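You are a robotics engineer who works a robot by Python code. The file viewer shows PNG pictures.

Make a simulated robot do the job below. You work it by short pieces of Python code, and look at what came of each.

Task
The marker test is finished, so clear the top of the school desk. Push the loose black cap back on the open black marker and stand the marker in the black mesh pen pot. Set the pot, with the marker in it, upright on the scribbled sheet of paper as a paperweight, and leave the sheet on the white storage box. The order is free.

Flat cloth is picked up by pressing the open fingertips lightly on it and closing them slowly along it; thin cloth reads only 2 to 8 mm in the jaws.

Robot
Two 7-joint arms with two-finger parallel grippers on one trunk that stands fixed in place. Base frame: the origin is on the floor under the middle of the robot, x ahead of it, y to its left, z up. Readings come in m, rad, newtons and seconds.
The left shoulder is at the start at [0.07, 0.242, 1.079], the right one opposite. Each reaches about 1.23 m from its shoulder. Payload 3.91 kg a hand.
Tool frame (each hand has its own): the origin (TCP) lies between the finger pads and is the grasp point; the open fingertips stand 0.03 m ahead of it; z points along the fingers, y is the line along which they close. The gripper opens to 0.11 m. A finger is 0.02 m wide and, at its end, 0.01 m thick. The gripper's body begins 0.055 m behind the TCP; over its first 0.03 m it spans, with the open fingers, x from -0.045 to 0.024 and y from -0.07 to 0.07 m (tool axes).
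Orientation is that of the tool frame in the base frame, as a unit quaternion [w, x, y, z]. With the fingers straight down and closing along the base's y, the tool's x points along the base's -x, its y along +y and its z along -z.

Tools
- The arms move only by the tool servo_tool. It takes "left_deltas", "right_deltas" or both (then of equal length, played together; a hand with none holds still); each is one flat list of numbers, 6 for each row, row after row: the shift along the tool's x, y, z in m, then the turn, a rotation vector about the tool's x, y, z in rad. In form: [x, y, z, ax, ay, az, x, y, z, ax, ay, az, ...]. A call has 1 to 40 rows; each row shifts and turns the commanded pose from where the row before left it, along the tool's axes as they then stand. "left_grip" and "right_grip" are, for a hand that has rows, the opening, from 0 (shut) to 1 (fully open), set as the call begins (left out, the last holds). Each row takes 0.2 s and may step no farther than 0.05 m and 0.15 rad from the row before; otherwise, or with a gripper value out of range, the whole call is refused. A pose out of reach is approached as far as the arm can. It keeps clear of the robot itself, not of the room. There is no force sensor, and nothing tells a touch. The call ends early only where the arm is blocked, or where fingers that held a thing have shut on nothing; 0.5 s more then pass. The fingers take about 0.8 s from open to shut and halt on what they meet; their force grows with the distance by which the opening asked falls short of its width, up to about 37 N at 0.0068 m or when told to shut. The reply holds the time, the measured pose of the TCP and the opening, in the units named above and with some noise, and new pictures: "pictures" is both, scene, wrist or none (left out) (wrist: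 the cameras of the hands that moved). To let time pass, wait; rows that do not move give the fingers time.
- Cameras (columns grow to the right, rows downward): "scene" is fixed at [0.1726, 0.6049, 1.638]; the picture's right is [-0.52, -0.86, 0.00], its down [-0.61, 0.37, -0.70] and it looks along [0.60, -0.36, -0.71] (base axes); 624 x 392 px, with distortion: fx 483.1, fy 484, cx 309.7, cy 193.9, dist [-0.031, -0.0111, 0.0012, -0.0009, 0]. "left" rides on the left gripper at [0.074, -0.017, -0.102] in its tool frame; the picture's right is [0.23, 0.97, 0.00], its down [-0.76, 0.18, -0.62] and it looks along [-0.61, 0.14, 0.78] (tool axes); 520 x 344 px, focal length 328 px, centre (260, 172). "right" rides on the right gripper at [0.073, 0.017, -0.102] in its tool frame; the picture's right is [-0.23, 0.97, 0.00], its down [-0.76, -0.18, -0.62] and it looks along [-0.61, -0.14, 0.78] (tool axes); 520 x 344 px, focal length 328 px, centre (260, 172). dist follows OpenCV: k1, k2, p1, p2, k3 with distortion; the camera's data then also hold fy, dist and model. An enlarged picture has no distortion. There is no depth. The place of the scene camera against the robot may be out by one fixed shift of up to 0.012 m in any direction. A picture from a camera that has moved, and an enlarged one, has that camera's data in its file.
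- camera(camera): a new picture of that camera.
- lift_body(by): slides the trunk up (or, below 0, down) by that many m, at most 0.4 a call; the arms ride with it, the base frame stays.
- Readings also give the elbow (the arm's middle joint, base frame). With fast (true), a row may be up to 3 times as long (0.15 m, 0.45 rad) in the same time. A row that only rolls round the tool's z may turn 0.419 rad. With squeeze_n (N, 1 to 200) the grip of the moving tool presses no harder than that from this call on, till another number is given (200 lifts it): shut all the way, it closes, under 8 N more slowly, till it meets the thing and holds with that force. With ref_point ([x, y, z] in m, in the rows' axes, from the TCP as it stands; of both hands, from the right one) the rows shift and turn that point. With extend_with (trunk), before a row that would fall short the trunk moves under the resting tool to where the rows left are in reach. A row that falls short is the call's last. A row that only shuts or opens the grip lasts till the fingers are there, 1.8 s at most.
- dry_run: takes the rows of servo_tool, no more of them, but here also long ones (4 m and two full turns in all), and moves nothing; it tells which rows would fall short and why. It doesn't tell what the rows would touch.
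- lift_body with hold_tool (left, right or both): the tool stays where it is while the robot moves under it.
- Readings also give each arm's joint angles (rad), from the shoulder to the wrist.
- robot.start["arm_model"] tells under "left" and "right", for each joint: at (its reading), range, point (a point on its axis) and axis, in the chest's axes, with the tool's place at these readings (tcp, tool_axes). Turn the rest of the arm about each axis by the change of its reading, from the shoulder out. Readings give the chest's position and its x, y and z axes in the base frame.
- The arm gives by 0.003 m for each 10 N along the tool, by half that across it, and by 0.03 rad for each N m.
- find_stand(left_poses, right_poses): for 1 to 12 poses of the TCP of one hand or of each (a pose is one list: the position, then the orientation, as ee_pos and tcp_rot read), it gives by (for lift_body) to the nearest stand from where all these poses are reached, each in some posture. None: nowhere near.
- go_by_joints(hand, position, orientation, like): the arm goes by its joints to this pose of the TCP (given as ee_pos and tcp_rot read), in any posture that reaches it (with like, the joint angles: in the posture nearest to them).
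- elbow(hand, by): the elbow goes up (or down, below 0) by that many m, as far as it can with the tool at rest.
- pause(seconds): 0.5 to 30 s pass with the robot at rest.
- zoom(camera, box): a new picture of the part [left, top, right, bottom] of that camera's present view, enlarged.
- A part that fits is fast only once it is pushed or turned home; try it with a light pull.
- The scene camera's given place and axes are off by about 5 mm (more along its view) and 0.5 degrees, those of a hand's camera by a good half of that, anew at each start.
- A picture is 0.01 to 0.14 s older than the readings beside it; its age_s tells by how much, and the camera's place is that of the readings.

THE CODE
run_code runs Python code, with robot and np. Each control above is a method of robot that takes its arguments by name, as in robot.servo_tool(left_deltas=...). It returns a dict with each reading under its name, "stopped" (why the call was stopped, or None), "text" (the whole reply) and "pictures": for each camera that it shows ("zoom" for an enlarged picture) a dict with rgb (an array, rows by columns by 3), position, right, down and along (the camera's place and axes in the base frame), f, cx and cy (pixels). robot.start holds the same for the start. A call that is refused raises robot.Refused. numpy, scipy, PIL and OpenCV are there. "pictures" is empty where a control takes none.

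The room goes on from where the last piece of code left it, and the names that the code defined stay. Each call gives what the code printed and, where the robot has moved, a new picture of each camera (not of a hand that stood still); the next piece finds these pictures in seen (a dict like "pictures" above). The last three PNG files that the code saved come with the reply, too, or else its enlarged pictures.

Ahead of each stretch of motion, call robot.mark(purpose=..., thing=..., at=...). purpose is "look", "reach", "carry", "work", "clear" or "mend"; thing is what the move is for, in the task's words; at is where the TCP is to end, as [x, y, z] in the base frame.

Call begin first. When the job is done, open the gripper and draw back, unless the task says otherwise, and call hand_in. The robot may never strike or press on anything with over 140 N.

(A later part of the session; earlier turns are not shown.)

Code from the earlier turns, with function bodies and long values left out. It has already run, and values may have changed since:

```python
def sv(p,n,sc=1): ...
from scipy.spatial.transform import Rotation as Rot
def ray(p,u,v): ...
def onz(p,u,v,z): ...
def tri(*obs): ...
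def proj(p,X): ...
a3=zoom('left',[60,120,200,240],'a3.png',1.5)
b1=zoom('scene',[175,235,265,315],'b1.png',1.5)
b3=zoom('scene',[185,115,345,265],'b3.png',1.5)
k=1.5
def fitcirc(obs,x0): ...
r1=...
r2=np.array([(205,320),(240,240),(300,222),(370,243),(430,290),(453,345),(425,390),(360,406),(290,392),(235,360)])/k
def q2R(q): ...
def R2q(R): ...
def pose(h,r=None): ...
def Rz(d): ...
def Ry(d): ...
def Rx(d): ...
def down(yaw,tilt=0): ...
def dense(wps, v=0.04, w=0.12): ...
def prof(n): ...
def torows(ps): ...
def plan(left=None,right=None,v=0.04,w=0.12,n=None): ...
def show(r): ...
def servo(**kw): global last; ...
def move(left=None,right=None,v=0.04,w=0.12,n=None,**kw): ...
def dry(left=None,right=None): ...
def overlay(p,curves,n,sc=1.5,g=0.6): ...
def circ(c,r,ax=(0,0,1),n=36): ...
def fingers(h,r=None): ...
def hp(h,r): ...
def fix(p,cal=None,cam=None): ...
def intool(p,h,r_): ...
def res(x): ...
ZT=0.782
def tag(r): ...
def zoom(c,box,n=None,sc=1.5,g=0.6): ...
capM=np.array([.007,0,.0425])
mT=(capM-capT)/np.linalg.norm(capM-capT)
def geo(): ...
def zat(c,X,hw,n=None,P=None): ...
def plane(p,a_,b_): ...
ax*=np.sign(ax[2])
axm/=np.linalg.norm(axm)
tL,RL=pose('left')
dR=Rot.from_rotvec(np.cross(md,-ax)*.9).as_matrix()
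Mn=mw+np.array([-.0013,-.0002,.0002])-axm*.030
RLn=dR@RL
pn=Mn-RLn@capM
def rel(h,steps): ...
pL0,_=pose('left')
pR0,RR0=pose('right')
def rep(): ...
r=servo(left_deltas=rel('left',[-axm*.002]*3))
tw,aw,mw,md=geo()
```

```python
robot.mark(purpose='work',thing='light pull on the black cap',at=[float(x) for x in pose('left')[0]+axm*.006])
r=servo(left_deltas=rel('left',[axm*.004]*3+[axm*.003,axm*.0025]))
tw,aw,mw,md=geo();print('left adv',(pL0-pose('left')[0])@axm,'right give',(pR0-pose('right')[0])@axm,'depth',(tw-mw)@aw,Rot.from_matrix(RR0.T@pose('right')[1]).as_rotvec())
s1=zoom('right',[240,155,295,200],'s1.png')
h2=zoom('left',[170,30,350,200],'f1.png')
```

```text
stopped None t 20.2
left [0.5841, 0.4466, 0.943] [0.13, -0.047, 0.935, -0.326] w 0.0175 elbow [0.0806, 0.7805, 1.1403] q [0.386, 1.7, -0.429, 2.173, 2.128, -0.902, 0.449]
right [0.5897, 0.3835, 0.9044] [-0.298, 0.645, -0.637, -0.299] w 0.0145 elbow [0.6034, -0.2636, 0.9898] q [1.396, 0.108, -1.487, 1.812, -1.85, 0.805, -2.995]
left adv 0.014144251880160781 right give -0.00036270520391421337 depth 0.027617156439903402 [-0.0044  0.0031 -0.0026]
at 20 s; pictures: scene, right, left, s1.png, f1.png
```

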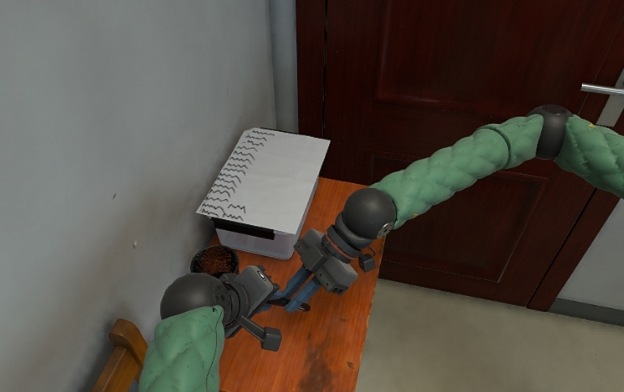

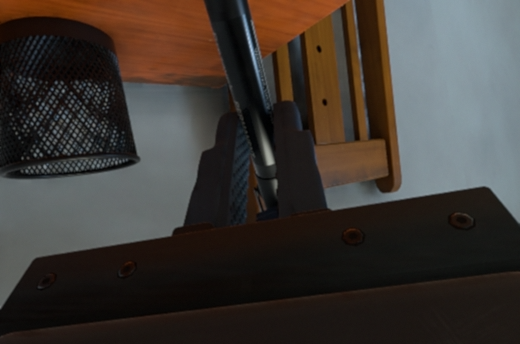

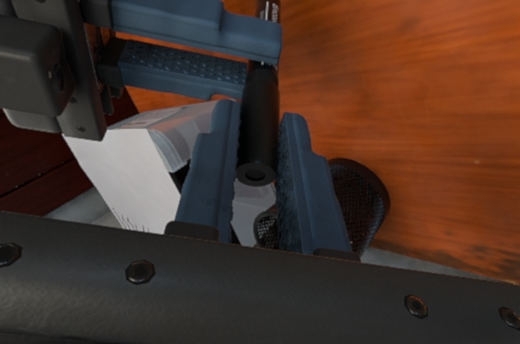

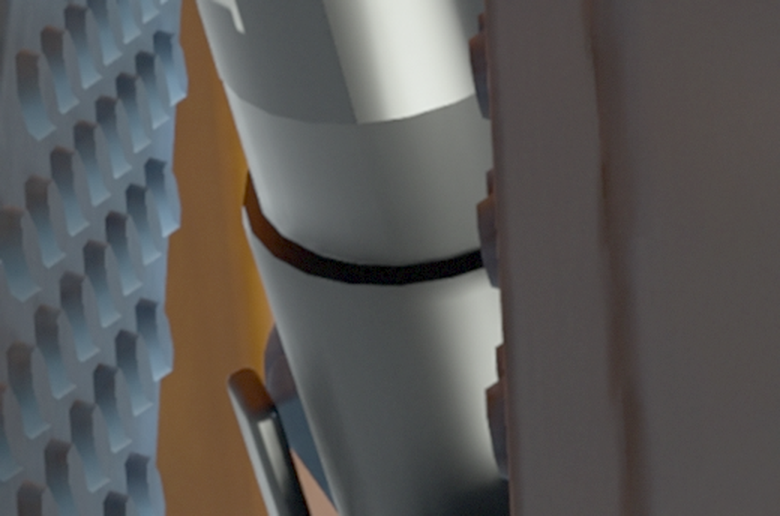

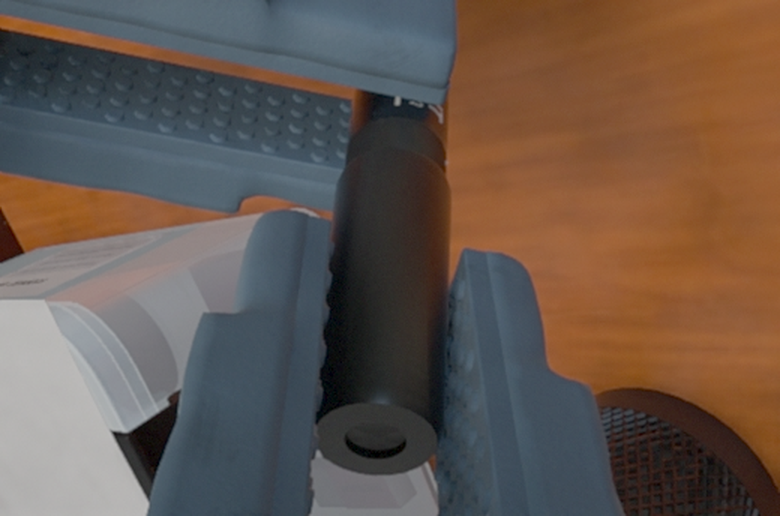

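```python
w0=zoom('scene',[280,285,330,320],'w0.png')
r=servo(left_deltas=rel('left',[axm*.002]))
tw,aw,mw,md=geo();print('left adv',(pL0-pose('left')[0])@axm,'right give',(pR0-pose('right')[0])@axm,'depth',(tw-mw)@aw,Rot.from_matrix(RR0.T@pose('right')[1]).as_rotvec())
w1=zoom('scene',[280,285,330,320],'w1.png')
s1=zoom('right',[240,155,295,200],'s1.png')
```

```text
stopped None t 20.8
left [0.5841, 0.4467, 0.9448] [0.13, -0.046, 0.935, -0.326] w 0.0175 elbow [0.0806, 0.7805, 1.1403] q [0.386, 1.7, -0.428, 2.173, 2.129, -0.904, 0.449]
right [0.5897, 0.384, 0.9056] [-0.299, 0.645, -0.637, -0.298] w 0.0145 elbow [0.6034, -0.2636, 0.9898] q [1.396, 0.108, -1.487, 1.812, -1.85, 0.803, -2.995]
left adv 0.012680699356913601 right give -0.00161045826451029 depth 0.027417443735502867 [-0.0018  0.0032 -0.0038]
at 21 s; pictures: scene, w0.png, w1.png, s1.png
```

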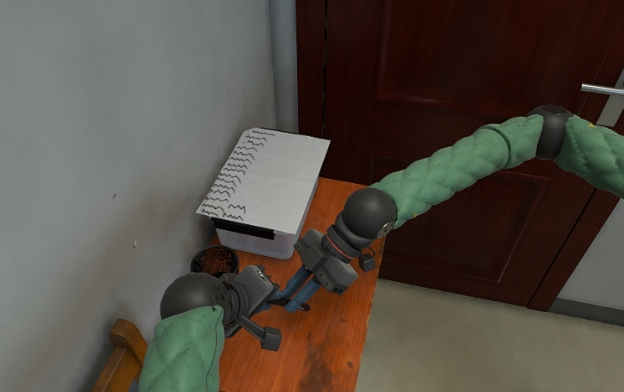

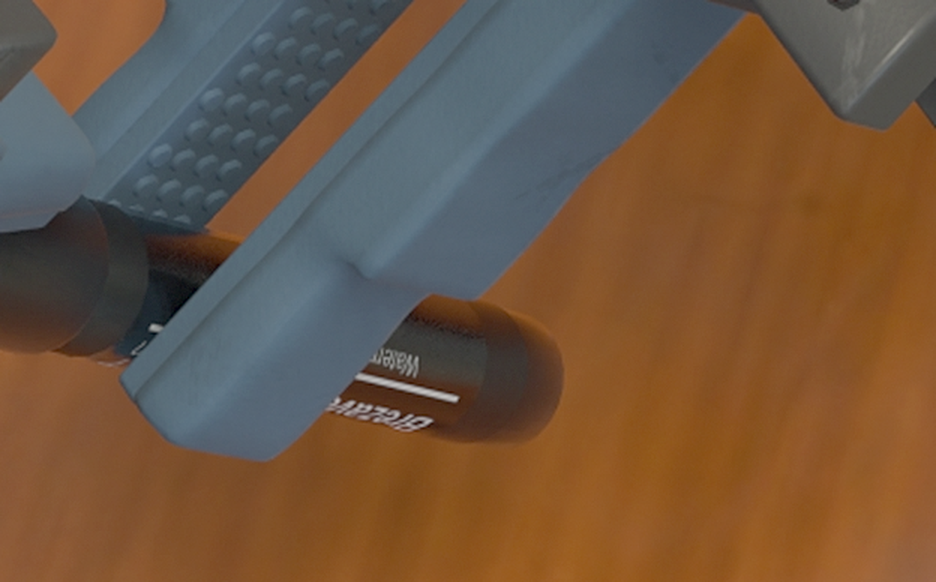

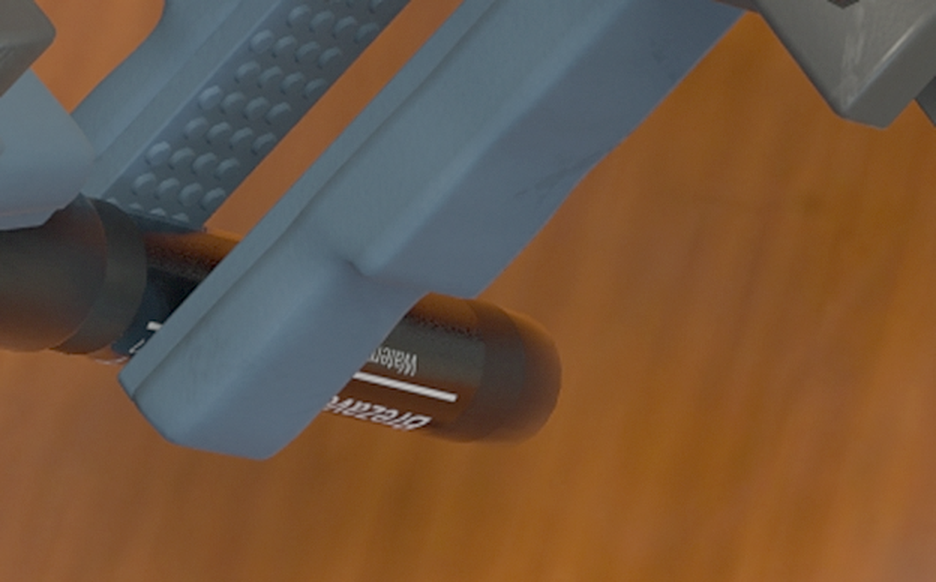

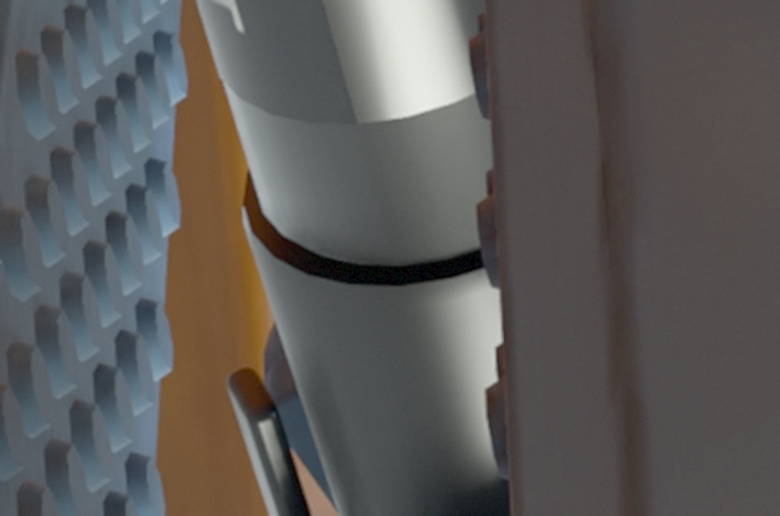

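```python
p1=zoom('right',[0,0,240,190],'p1.png')
p2=zoom('left',[50,90,260,260],'p2.png')
p3=zoom('left',[220,130,520,300],'p3.png')
```

```text
at 21 s; pictures: p1.png, p2.png, p3.png
```

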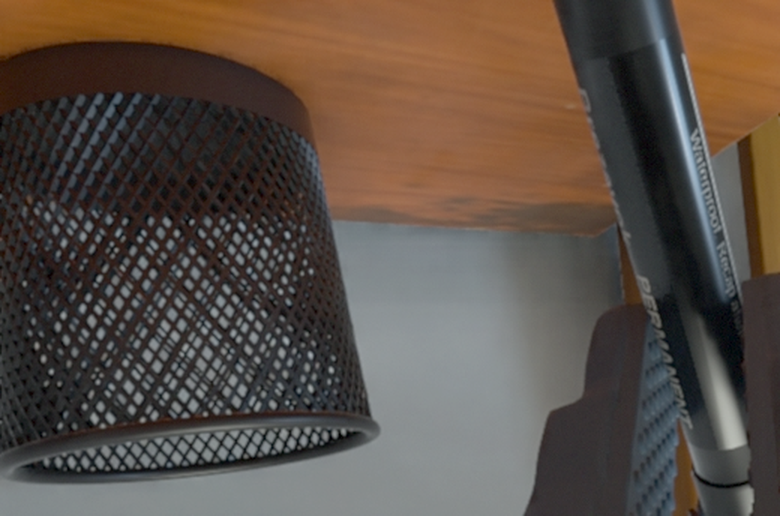

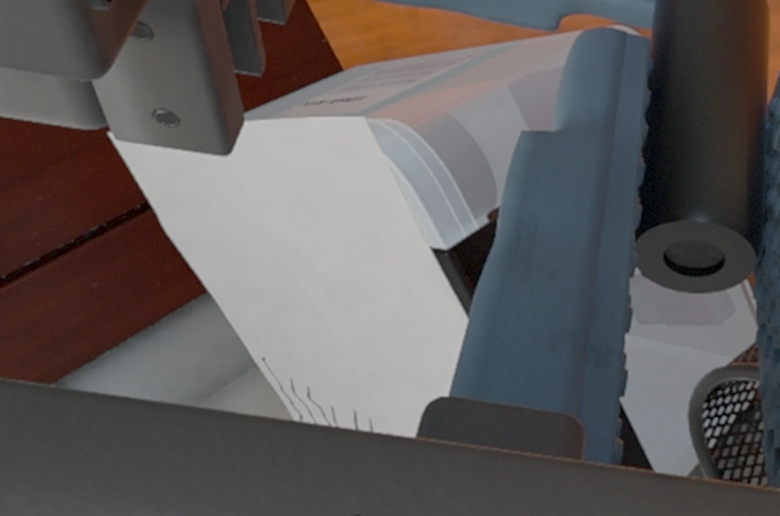

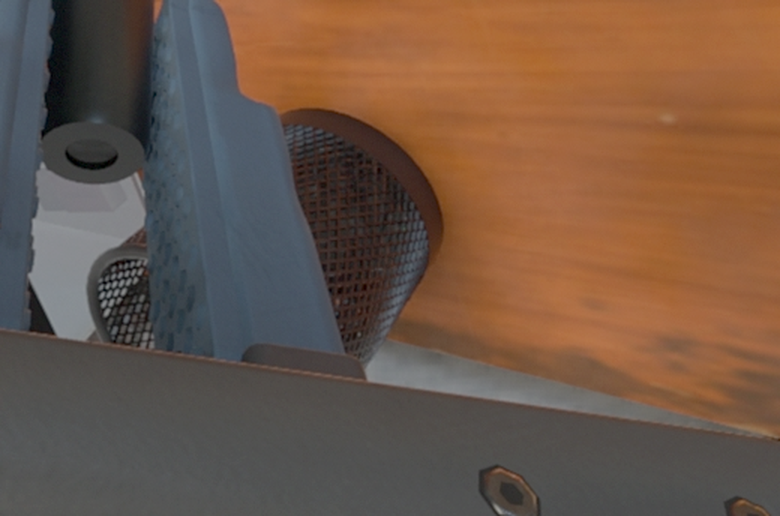

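```python
def fitc2(obs,x0,zfix=None):
    def res(x):
        r=[];C=circ([x[0],x[1],zfix or x[2]],x[3],n=3000)
        for p,pts in obs:
            U=proj(p,C);dep=(C.mean(0)-p['position'])@p['along']
            for q in pts: r.append(np.min(np.linalg.norm(U-q,axis=1))*dep/p['f'])
        return np.array(r)
    from scipy.optimize import minimize
    s=minimize(lambda x:(res(x*.01+x0)**2).sum()*1e6,np.zeros(4),method='Powell');x=s.x*.01+x0;return x,res(x).max()
r3=np.array([(5,468),(60,443),(150,430),(250,422),(330,420),(373,429),(330,448),(250,464),(150,477),(60,478)])/k
r4=np.array([(93,285),(103,260),(135,251),(100,325)])/k
rim,e=fitc2([(fix(b1),r1),(fix(a3),r2),(fix(p1),r3),(fix(p3),r4)],np.array([.742,.4767,.877,.044]));print('rim',rim,e)
bb1=np.array([(350,485),(400,527),(470,538),(560,510),(615,440)])/k
bb2=np.array([(10,56),(60,44),(120,41),(200,50),(260,70),(300,98)])/k
bb3=np.array([(290,110),(330,110),(380,131),(420,170),(441,215)])/k
base,e=fitc2([(fix(b1),bb1),(fix(p1),bb2),(fix(p3),bb3)],np.array([.742,.4767,.782,.04]));print('base',base,e)
print('near corner',tri((fix(p2),364/k,118/k),(fix(b3),586/k,463/k)))
print('far corner',tri((fix(p2),108/k,134/k),(fix(b3),722/k,100/k)))
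print('s1',tri((fix(p2),263/k,359/k),(fix(b3),502/k,76/k)))
print('s2',tri((fix(p2),292/k,380/k),(fix(b3),475/k,101/k)))
for u,v in [(722,100),(586,463),(199,378),(400,42)]: print('sheet',onz(fix(b3),u/k,v/k,.906))
for u,v in [(305,505),(560,558)]: print('box bottom',onz(fix(b3),u/k,v/k,ZT))
for u,v in [(390,338),(770,435)]: q=onz(fix(p3),u/k,v/k,ZT);print('desk back edge',q,q[0]+q[1])
for u,v in [(335,221),(595,236)]: q=onz(fix(p1),u/k,v/k,ZT);print('desk back edge',q,q[0]+q[1])
for u,v in [(228,385),(425,5)]: q=onz(fix(b1),u/k,v/k,ZT);print('desk back edge',q,q[0]+q[1])
tL,RL=pose('left');tR,RR=pose('right');print('butt in left tool',RL.T@(tR+RR@np.array([.0683,0,.0235])-tL),capM+mT*.092)
```

```text
rim [0.7414 0.4769 0.8784 0.0439] 0.0015431079442634952
base [0.7416 0.4767 0.7836 0.0408] 0.0008142860529421644
near corner (array([0.7083, 0.3184, 0.9029]), [0.0003, 0.0003])
far corner (array([0.9104, 0.1062, 0.9046]), [0.0001, 0.0001])
s1 (array([1.0005, 0.2088, 0.9038]), [0.0005, 0.0005])
s2 (array([0.9893, 0.2339, 0.9026]), [0.0002, 0.0002])
sheet [0.9092 0.1072 0.906 ]
sheet [0.7059 0.3194 0.906 ]
sheet [0.8598 0.4637 0.906 ]
sheet [1.0613 0.2493 0.906 ]
box bottom [0.852  0.4245 0.782 ]
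box bottom [0.7435 0.3176 0.782 ]
desk back edge [0.7892 0.5277 0.782 ] 1.316873555350133
desk back edge [0.7024 0.6188 0.782 ] 1.3211366261881778
desk back edge [0.7461 0.5765 0.782 ] 1.3226149328288015
desk back edge [0.6623 0.6606 0.782 ] 1.3228658731365515
desk back edge [0.7872 0.5345 0.782 ] 1.3217171344726872
desk back edge [0.8872 0.4311 0.782 ] 1.318286109619581
butt in left tool [ 0.0319 -0.0032  0.1351] [0.0303 0.     0.1315]
at 21 s; pictures: none, as the robot has not moved
```

```python
POT=np.array([.7415,.4768,0]);u_=np.array([1,1,0])/np.sqrt(2);buttT=np.array([.031,-.0015,.134])
tR,RR=pose('right')
kw=plan(right=[(tR-.05*RR[:,2],RR),([.56,.17,1.0],down(45,45))])
robot.mark(purpose='clear',thing='black marker',at=[.56,.17,1.0])
r=servo(right_deltas=[0.]*12+kw['right_deltas'],right_grip=0.5)
h2=zoom('left',[170,0,350,200],'f1.png')
```

```text
stopped None t 25.3
left [0.5838, 0.4465, 0.9451] [0.129, -0.046, 0.935, -0.327] w 0.0175 elbow [0.0796, 0.7788, 1.1436] q [0.387, 1.703, -0.433, 2.168, 2.14, -0.902, 0.438]
right [0.5599, 0.1692, 0.9982] [0.353, -0.352, 0.854, 0.147] w 0.0545 elbow [0.5868, -0.4082, 1.0687] q [1.534, 0.379, -1.405, 2.286, -2.215, 1.365, -1.984]
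at 25 s; pictures: scene, right, f1.png
```

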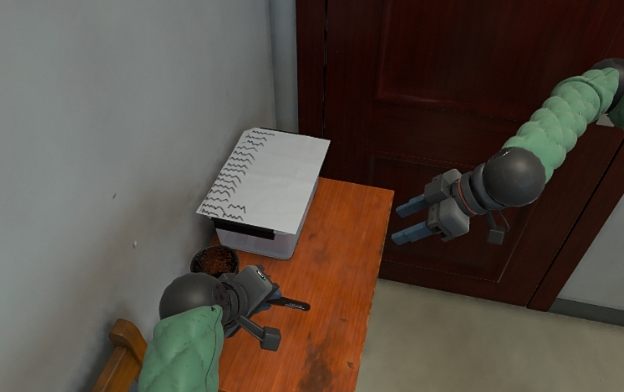

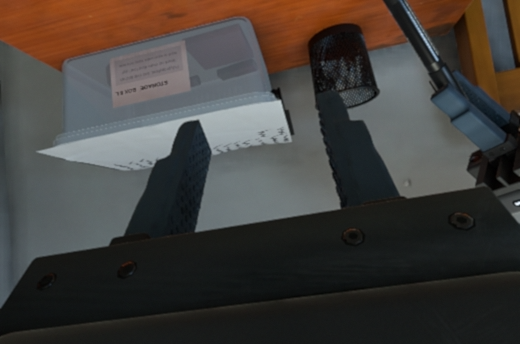

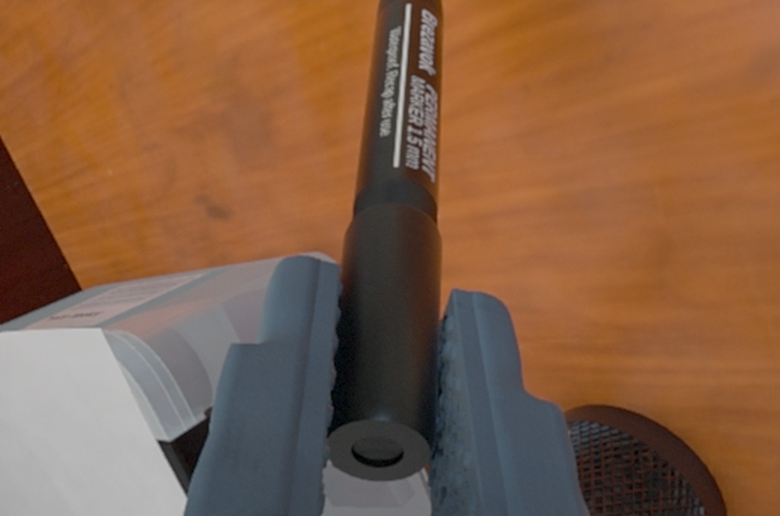

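```python
for u,v,z in [(258,405,.903),(500,455,.903)]: q=onz(fix(b3),u/k,v/k,z);print('latch',q,(q[0]-q[1]-(POT[0]-POT[1]))/2**.5)
def bybutt(b,R): return (np.array(b,float)-R@buttT,R)
def slerp(A,B,t): return Rot.from_rotvec(Rot.from_matrix(B@A.T).as_rotvec()*t).as_matrix()@A
tL,RL=pose('left');Rin=down(45,25)
wps=[bybutt([.66,.425,.903],slerp(RL,Rin,.62)),bybutt(POT+[0,0,.90],Rin)]
at,_=dense([(tL,RL)]+wps)
for t in np.linspace(0,1,9):
    p,R=at(t);b=p+R@buttT;wr=p-.19*R[:,2];print(p,b,'to pot',round(np.hypot(*(b-POT)[:2]),3),'wrist-wall',round((1.32-wr[0]-wr[1])/2**.5,3))
dry(left=wps+[bybutt(POT-.004*u_+[0,0,.788],down(45,30)),(POT+[0,0,.888],down(45,15)),(POT+[0,0,1.04],down(45,15)),([.878,.279,1.04],down(45,15)),([.878,.279,1.01],down(45,15))])
```

```text
latch [0.8292 0.4441 0.903 ] 0.08516414869758761
latch [0.735  0.3528 0.903 ] 0.08308861442466736
[0.5838 0.4465 0.9451] [0.5903 0.3597 0.8386] to pot 0.191 wrist-wall 0.161
[0.5866 0.4466 0.9737] [0.5997 0.3705 0.8599] to pot 0.177 wrist-wall 0.178
[0.5941 0.447  0.9987] [0.6127 0.3827 0.8786] to pot 0.16 wrist-wall 0.191
[0.6053 0.4476 1.0185] [0.6279 0.3962 0.8929] to pot 0.139 wrist-wall 0.2
[0.6191 0.4484 1.0314] [0.6443 0.4106 0.9016] to pot 0.118 wrist-wall 0.207
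[0.6342 0.4494 1.0358] [0.6606 0.4256 0.9029] to pot 0.096 wrist-wall 0.211
[0.6557 0.4512 1.0357] [0.6819 0.4418 0.901 ] to pot 0.069 wrist-wall 0.209
[0.6857 0.4542 1.0354] [0.7101 0.4592 0.9001] to pot 0.036 wrist-wall 0.198
[0.7203 0.4577 1.0345] [0.7415 0.4768 0.9   ] to pot 0.0 wrist-wall 0.181
every row is in reach
at 25 s; pictures: scene
```

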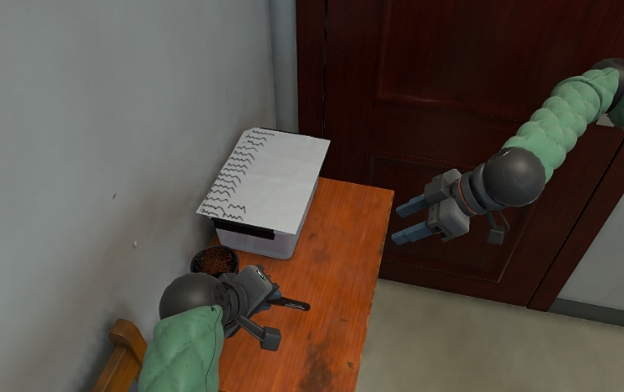

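```python
pin,Rfin=bybutt(POT-.004*u_+[0,0,.788],down(45,30))
robot.mark(purpose='carry',thing='black marker into the black mesh pen pot',at=[float(x) for x in pin])
r=move(left=wps)
tL,RL=pose('left');b=tL+RL@buttT;print(b)
q1=zat('scene',b,60);q2=zat('right',b,90)
for z,n in((q1,'f1.png'),(q2,'f2.png')): overlay(fix(z),[circ(b,.0087,RL@mT,16),circ(rim[:3],.044)],n)
```

```text
stopped None t 28.3
left [0.7215, 0.4598, 1.0344] [0.198, -0.374, 0.902, 0.081] w 0.0175 elbow [0.3231, 0.7167, 1.0161] q [1.236, 1.122, -0.881, 2.012, 1.126, -1.958, 1.445]
right [0.5598, 0.1694, 0.9984] [0.353, -0.352, 0.854, 0.147] w 0.0545 elbow [0.5879, -0.4049, 1.0699] q [1.536, 0.375, -1.405, 2.288, -2.217, 1.368, -1.981]
[0.7424 0.4783 0.8997]
at 28 s; pictures: scene, left, f1.png, f2.png
```

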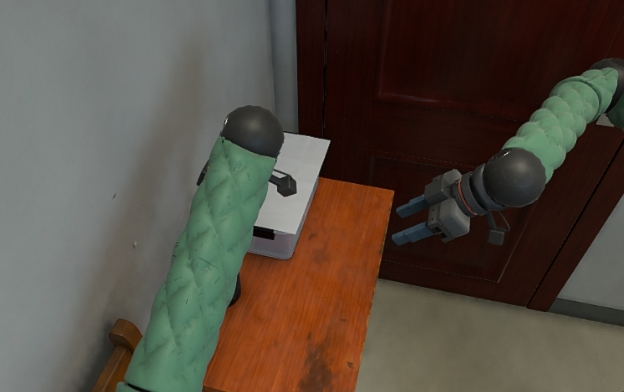

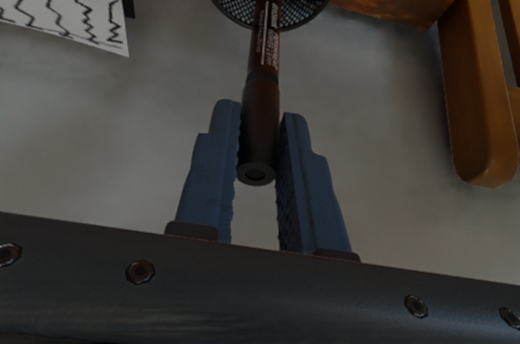

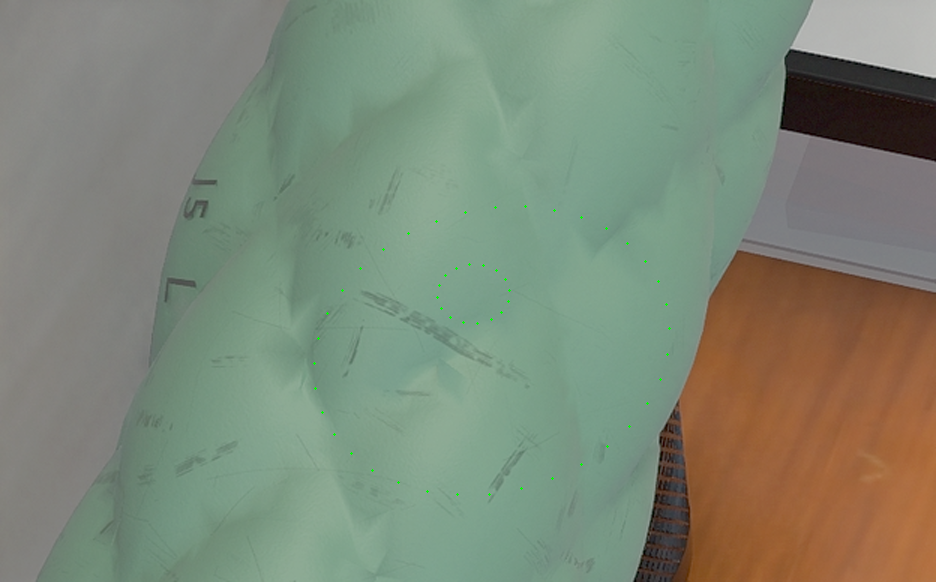

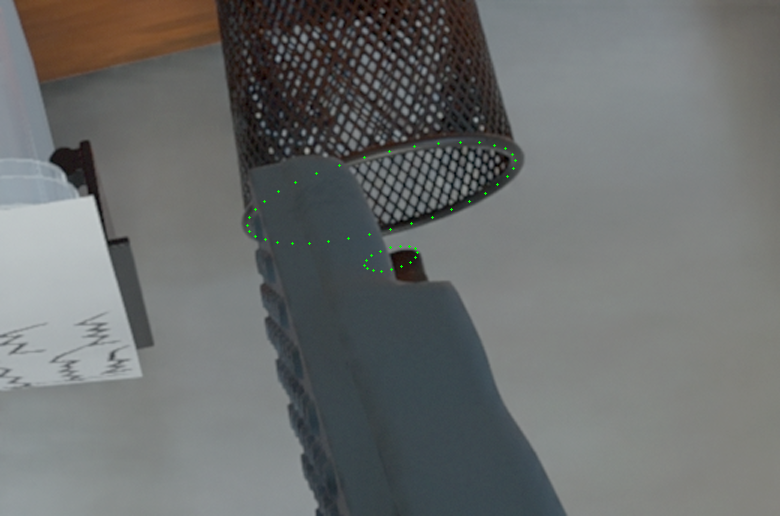

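```python
r=move(left=[(pin,Rfin)],v=0.025)
tL,RL=pose('left');b=tL+RL@buttT;print(b,pin)
q1=zat('scene',b+[0,0,.04],60);q2=zat('right',b+[0,0,.07],110)
for z,n in((q1,'f1.png'),(q2,'f2.png')): overlay(fix(z),[circ(b,.0087,RL@mT,16),circ(rim[:3],.044)],n)
```

```text
stopped None t 30.1
left [0.7092, 0.4475, 0.9191] [0.241, -0.369, 0.893, 0.097] w 0.0175 elbow [0.2921, 0.7274, 0.9973] q [1.131, 1.18, -1.026, 2.114, 0.955, -1.782, 1.553]
right [0.5597, 0.1694, 0.9985] [0.353, -0.352, 0.854, 0.147] w 0.0545 elbow [0.5861, -0.406, 1.0666] q [1.536, 0.375, -1.405, 2.288, -2.215, 1.368, -1.981]
[0.7393 0.4745 0.7876] [0.7092 0.4466 0.9195]
at 30 s; pictures: scene, left, f1.png, f2.png
```

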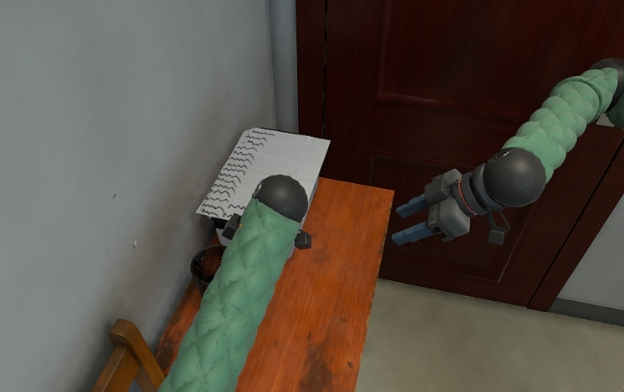

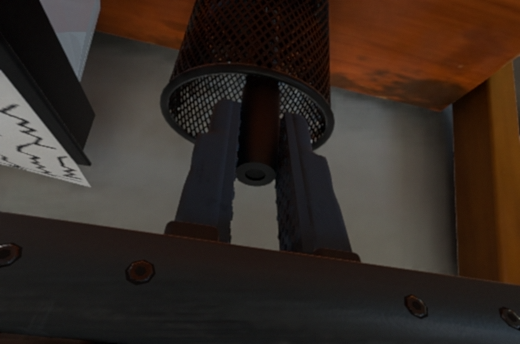

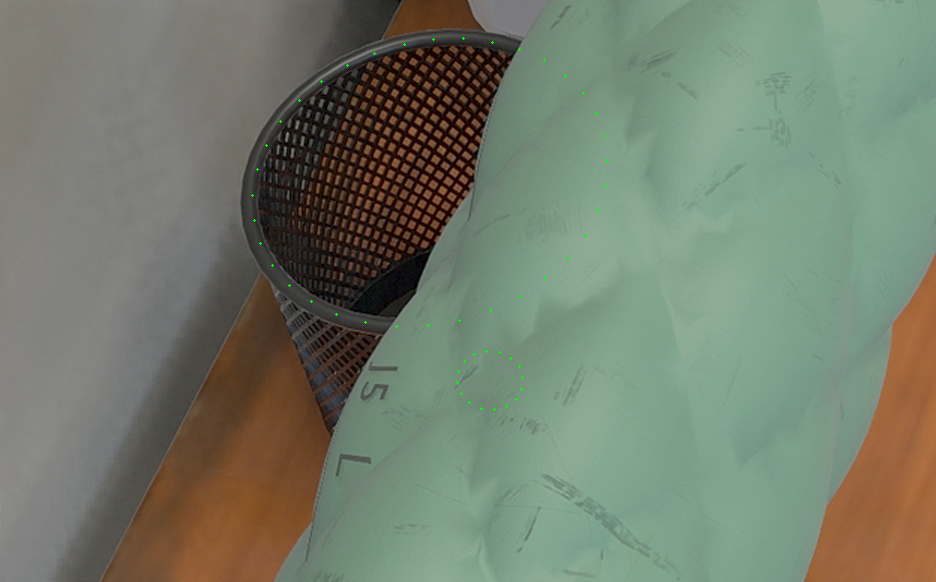

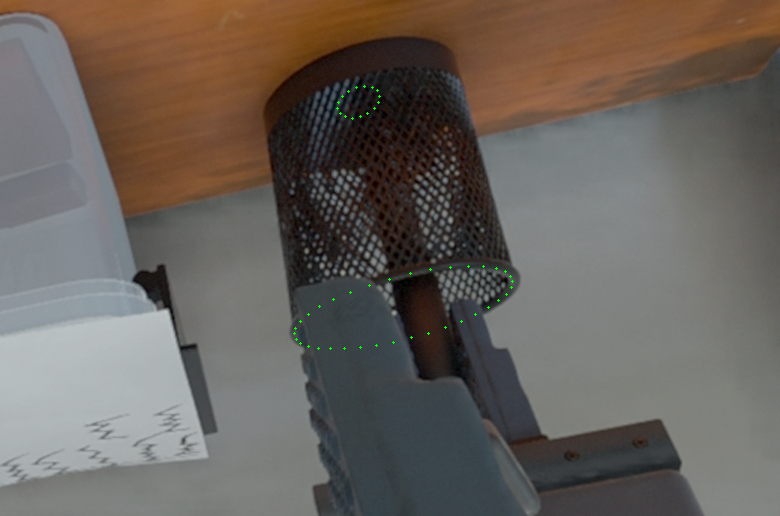

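```python
robot.mark(purpose='clear',thing='black marker',at=[float(x) for x in pose('left')[0]])
r=servo(left_deltas=[0.]*6,left_grip=1.0)
q2=zat('right',b+[0,0,.07],110,'f2.png');q3=zoom('left',[90,0,430,225]);overlay(fix(q3),[circ(rim[:3],.044)]+fingers('left'),'f3.png')
```

```text
stopped None t 31.5
left [0.709, 0.4474, 0.9187] [0.241, -0.368, 0.893, 0.099] w 0.1098 elbow [0.2921, 0.7274, 0.9973] q [1.131, 1.18, -1.026, 2.114, 0.951, -1.784, 1.553]
right [0.5597, 0.1694, 0.9985] [0.353, -0.352, 0.854, 0.147] w 0.0545 elbow [0.5861, -0.406, 1.0666] q [1.536, 0.375, -1.405, 2.288, -2.215, 1.368, -1.981]
at 31 s; pictures: scene, left, f2.png, f3.png
```

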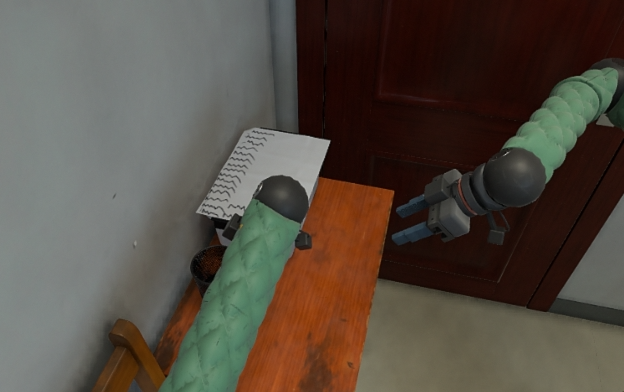

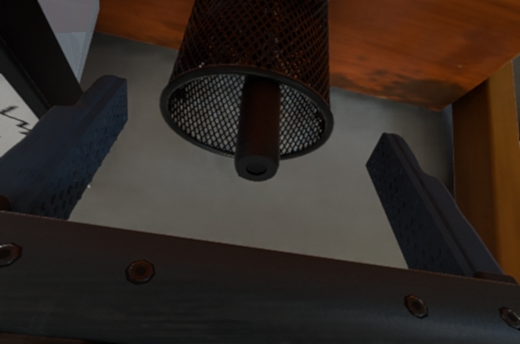

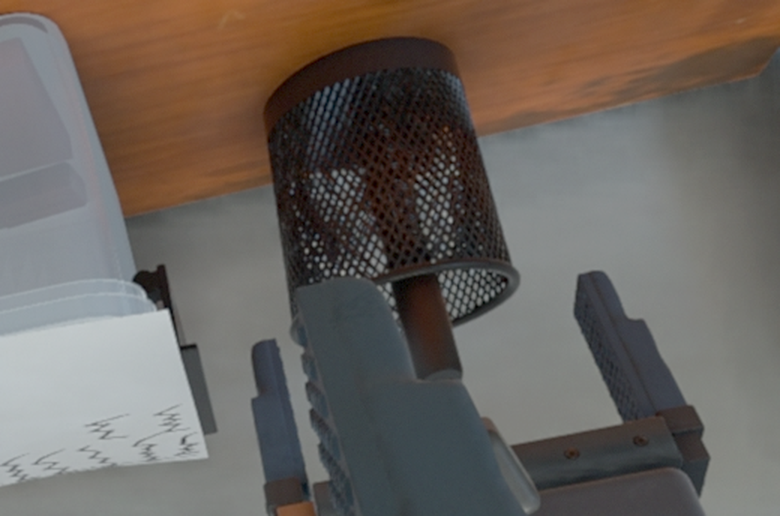

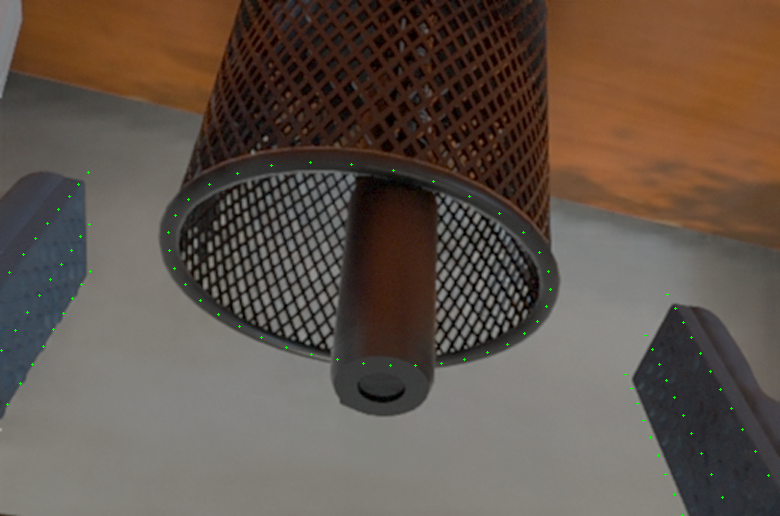

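```python
Rp=down(45,15);pg=POT-.0026*u_+[0,0,.888]
robot.mark(purpose='reach',thing='black mesh pen pot',at=[float(x) for x in pg])
r=move(left=[(pg,Rp)],v=0.02,w=0.08)
tL,RL=pose('left');print('rim in tool',RL.T@(rim[:3]-tL))
q2=zat('right',b+[0,0,.07],110,'f2.png');q3=zoom('left',[40,20,480,300]);overlay(fix(q3),[circ(rim[:3],.044)]+fingers('left'),'f3.png')
```

```text
stopped None t 32.9
left [0.7383, 0.4739, 0.8887] [0.122, -0.379, 0.916, 0.051] w 0.1098 elbow [0.2973, 0.7253, 0.989] q [1.107, 1.161, -1.0, 1.932, 1.175, -1.733, 1.443]
right [0.5595, 0.1693, 0.9983] [0.353, -0.352, 0.854, 0.147] w 0.0545 elbow [0.5847, -0.4054, 1.0689] q [1.534, 0.375, -1.407, 2.29, -2.218, 1.367, -1.981]
rim in tool [-0.0015 -0.      0.0111]
at 33 s; pictures: scene, left, f2.png, f3.png
```

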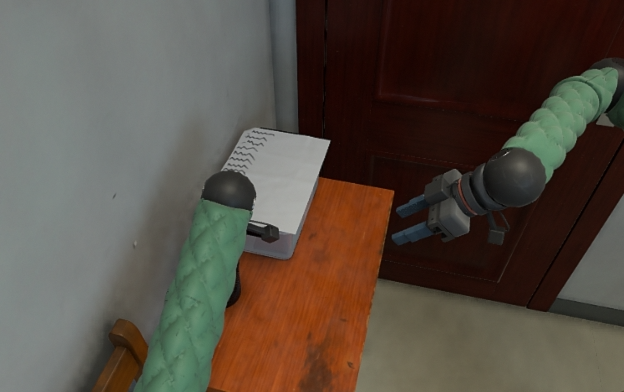

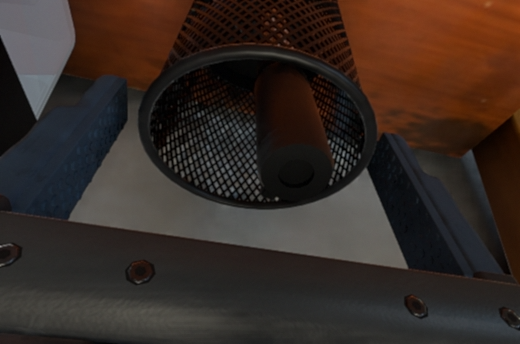

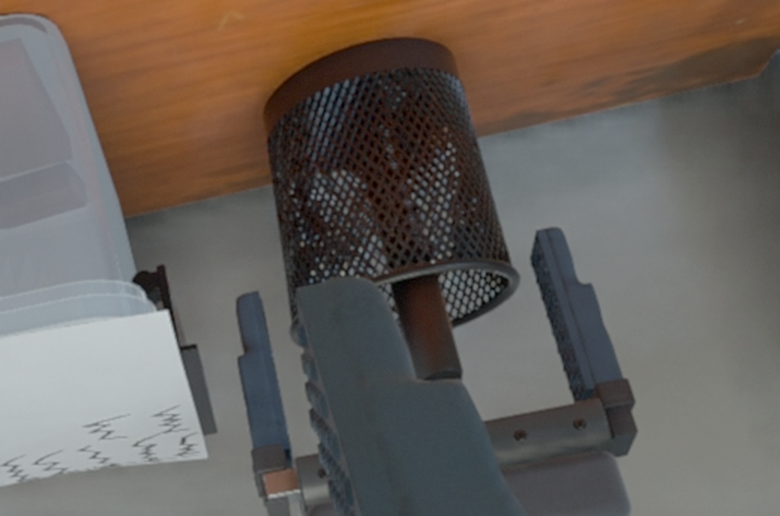

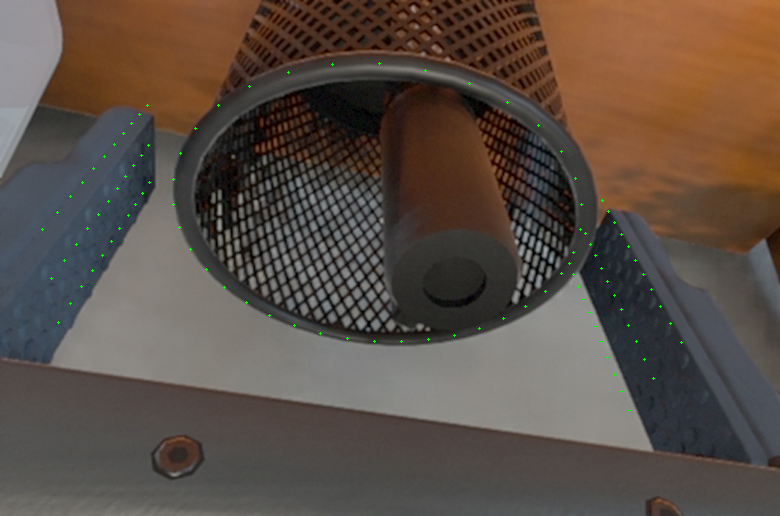

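```python
r=servo(left_deltas=[-.001,0,0.001,0,0,0]+[0.]*24,left_grip=0.0,squeeze_n=20)
tG,RGp=pose('left');rimT=RGp.T@(rim[:3]-tG);baseT=RGp.T@(np.array([.7415,.4768,.7825])-tG);print(rimT,baseT)
q2=zat('right',b+[0,0,.07],110,'f2.png');q3=zoom('left',[40,20,480,300]);overlay(fix(q3),[circ(rim[:3],.044)]+fingers('left'),'f3.png')
```

```text
stopped None t 34.3
left [0.7387, 0.4747, 0.8887] [0.119, -0.379, 0.916, 0.05] w 0.091 elbow [0.2982, 0.7238, 0.986] q [1.107, 1.161, -0.998, 1.925, 1.18, -1.733, 1.44]
right [0.5599, 0.1694, 0.9984] [0.353, -0.352, 0.854, 0.147] w 0.0545 elbow [0.5847, -0.4054, 1.0689] q [1.534, 0.375, -1.405, 2.288, -2.218, 1.367, -1.981]
[-0.0007 -0.0003  0.0109] [ 0.0238 -0.0006  0.1035]
at 34 s; pictures: scene, left, f2.png, f3.png
```

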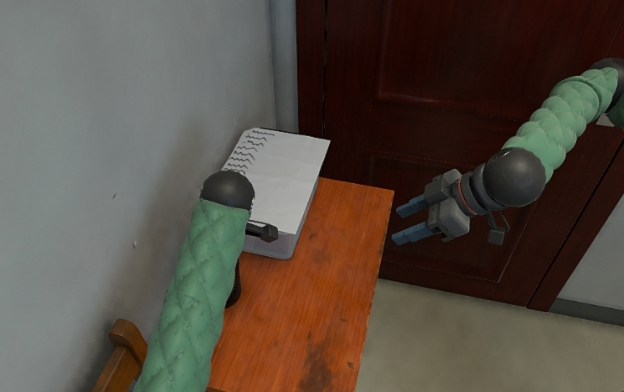

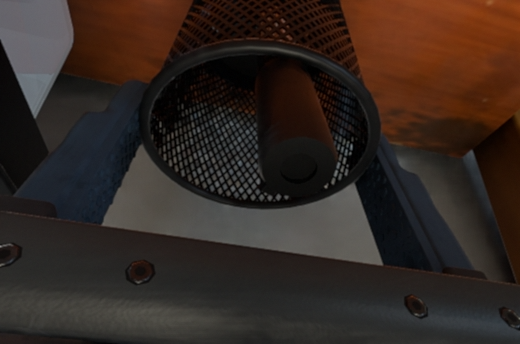

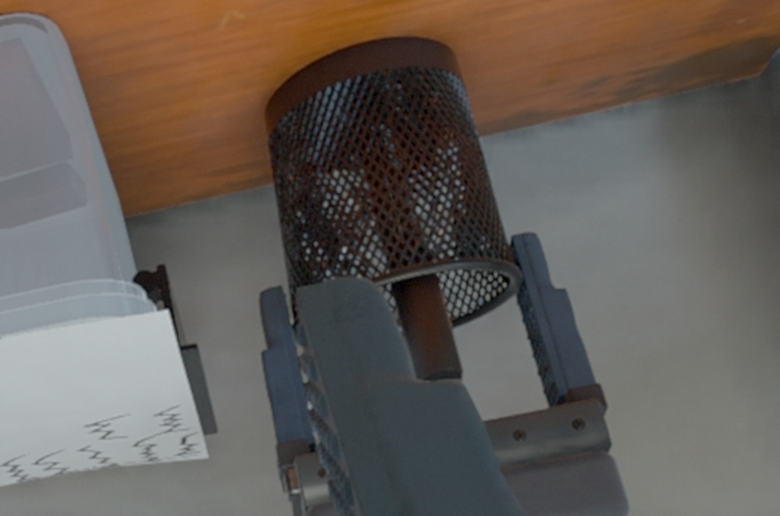

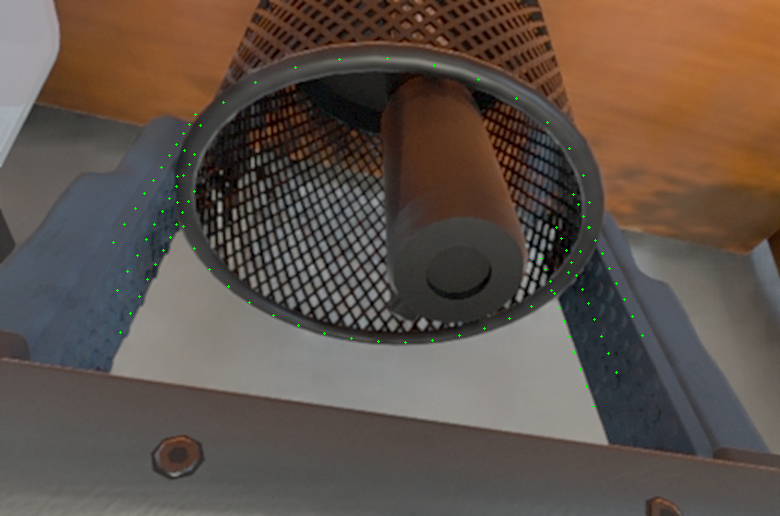

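```python
SH=np.array([.883,.284,.904]);pset=SH-RGp@baseT;v_=np.array([1,-1,0])/2**.5
wps=[(tG+[0,0,.10]-.004*u_,RGp),(tG+[0,0,.152]+.025*v_-.01*u_,RGp),((tG+pset)/2*[1,1,0]+[0,0,tG[2]+.16],RGp),(pset+[0,0,.022],RGp)]
at,_=dense([(tG,RGp)]+wps)
for t in np.linspace(0,1,13):
    p,R=at(t);bb=p+R@baseT;print(bb,round((bb-POT)@v_,3))
robot.mark(purpose='carry',thing='black mesh pen pot onto the scribbled sheet',at=[float(x) for x in pset])
r=move(left=wps,v=0.028)
tL,RL=pose('left');bb=tL+RL@baseT;up=RL@RGp.T@[0,0,1];print(bb,up)
q1=zat('scene',bb+[0,0,.04],80);q2=zat('right',bb+[0,0,.04],110);q3=zoom('left',[40,20,480,300])
for z,n in((q1,'f1.png'),(q2,'f2.png'),(q3,'f3.png')): overlay(fix(z),[circ(bb,.0405,up),circ(tL+RL@rimT,.044,up)],n)
```

```text
[0.7415 0.4768 0.7825] 0.0
[0.7396 0.4765 0.8137] -0.001
[0.7388 0.4758 0.845 ] -0.001
[0.7387 0.4743 0.8762] -0.0
[0.7414 0.4689 0.9067] 0.006
[0.7502 0.4549 0.9328] 0.022
[0.769  0.4309 0.9391] 0.052
[0.7895 0.4074 0.9415] 0.083
[0.8097 0.3836 0.9425] 0.114
[0.8289 0.3589 0.9416] 0.145
[0.8476 0.334  0.9384] 0.176
[0.8656 0.309  0.9331] 0.206
[0.883 0.284 0.926] 0.236
stopped None t 37.7
left [0.8823, 0.283, 1.0335] [0.119, -0.379, 0.916, 0.05] w 0.091 elbow [0.4853, 0.5854, 1.1023] q [1.607, 0.75, -1.346, 1.597, 1.33, -1.824, 1.571]
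right [0.5599, 0.1693, 0.9984] [0.353, -0.352, 0.854, 0.147] w 0.0545 elbow [0.59, -0.4074, 1.0671] q [1.538, 0.37, -1.403, 2.29, -2.217, 1.374, -1.979]
[0.8851 0.2851 0.9273] [ 0. -0.  1.]
at 38 s; pictures: scene, left, f1.png, f2.png, f3.png
```

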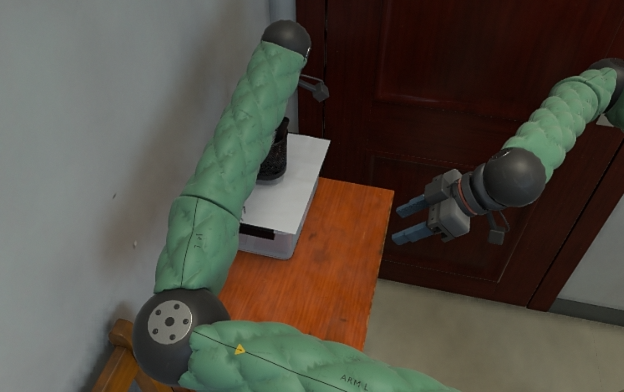

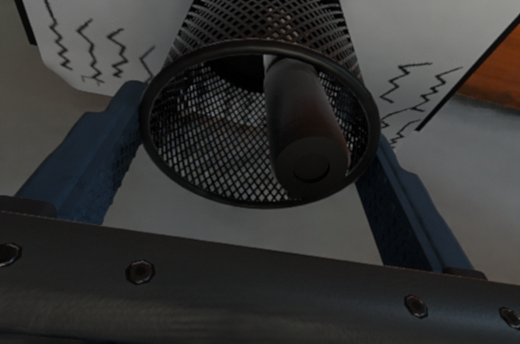

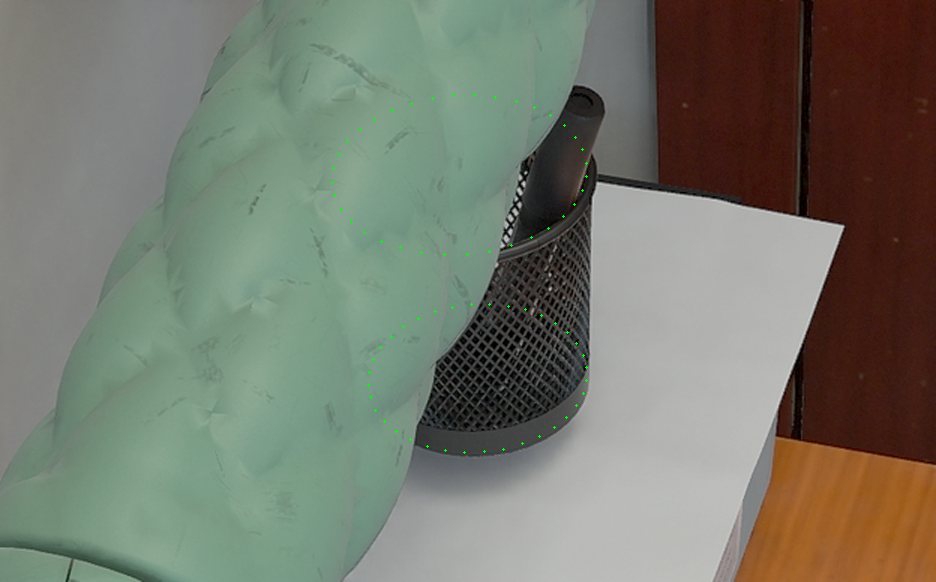

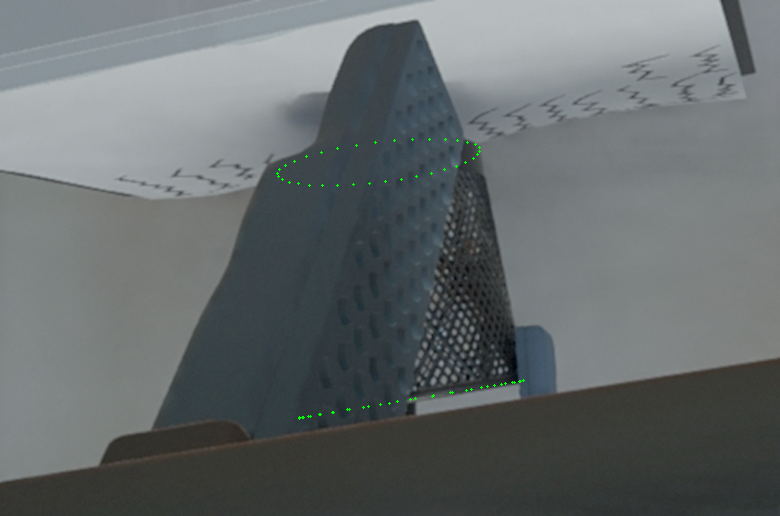

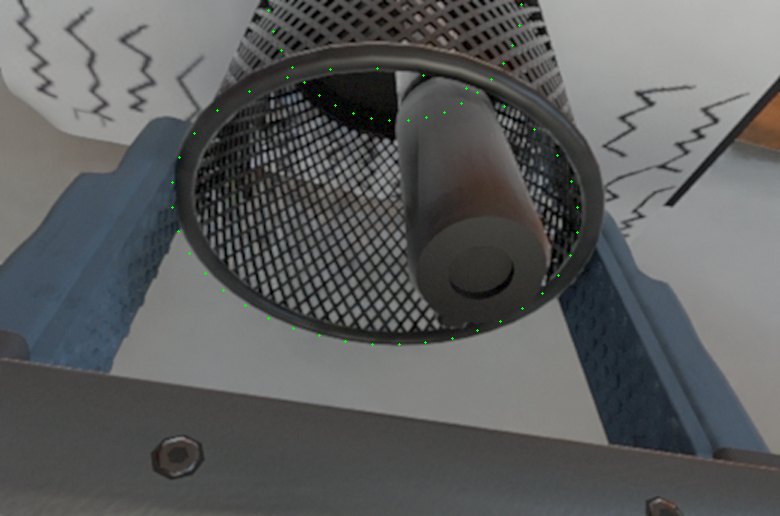

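```python
tL,RL=pose('left');tgt=tL+[0,0,.9025-bb[2]]
r=move(left=[(tgt,RL)],v=0.008)
tL,RL=pose('left');bb=tL+RL@baseT;up=RL@RGp.T@[0,0,1];print(bb,up,tgt)
q1=zat('scene',bb,45,'f1.png');q2=zat('right',bb,60,'f2.png');q3=zoom('left',[40,20,480,300],'f3.png')
```

```text
stopped None t 39.1
left [0.883, 0.2821, 1.0074] [0.119, -0.379, 0.916, 0.049] w 0.091 elbow [0.4873, 0.5868, 1.09] q [1.578, 0.757, -1.351, 1.607, 1.311, -1.801, 1.578]
right [0.5596, 0.1693, 0.9986] [0.354, -0.35, 0.855, 0.147] w 0.0545 elbow [0.59, -0.4074, 1.0671] q [1.538, 0.372, -1.403, 2.29, -2.217, 1.372, -1.979]
[0.8859 0.284  0.9012] [-0.0008  0.0018  1.    ] [0.8823 0.283  1.0087]
at 39 s; pictures: scene, left, f1.png, f2.png, f3.png
```

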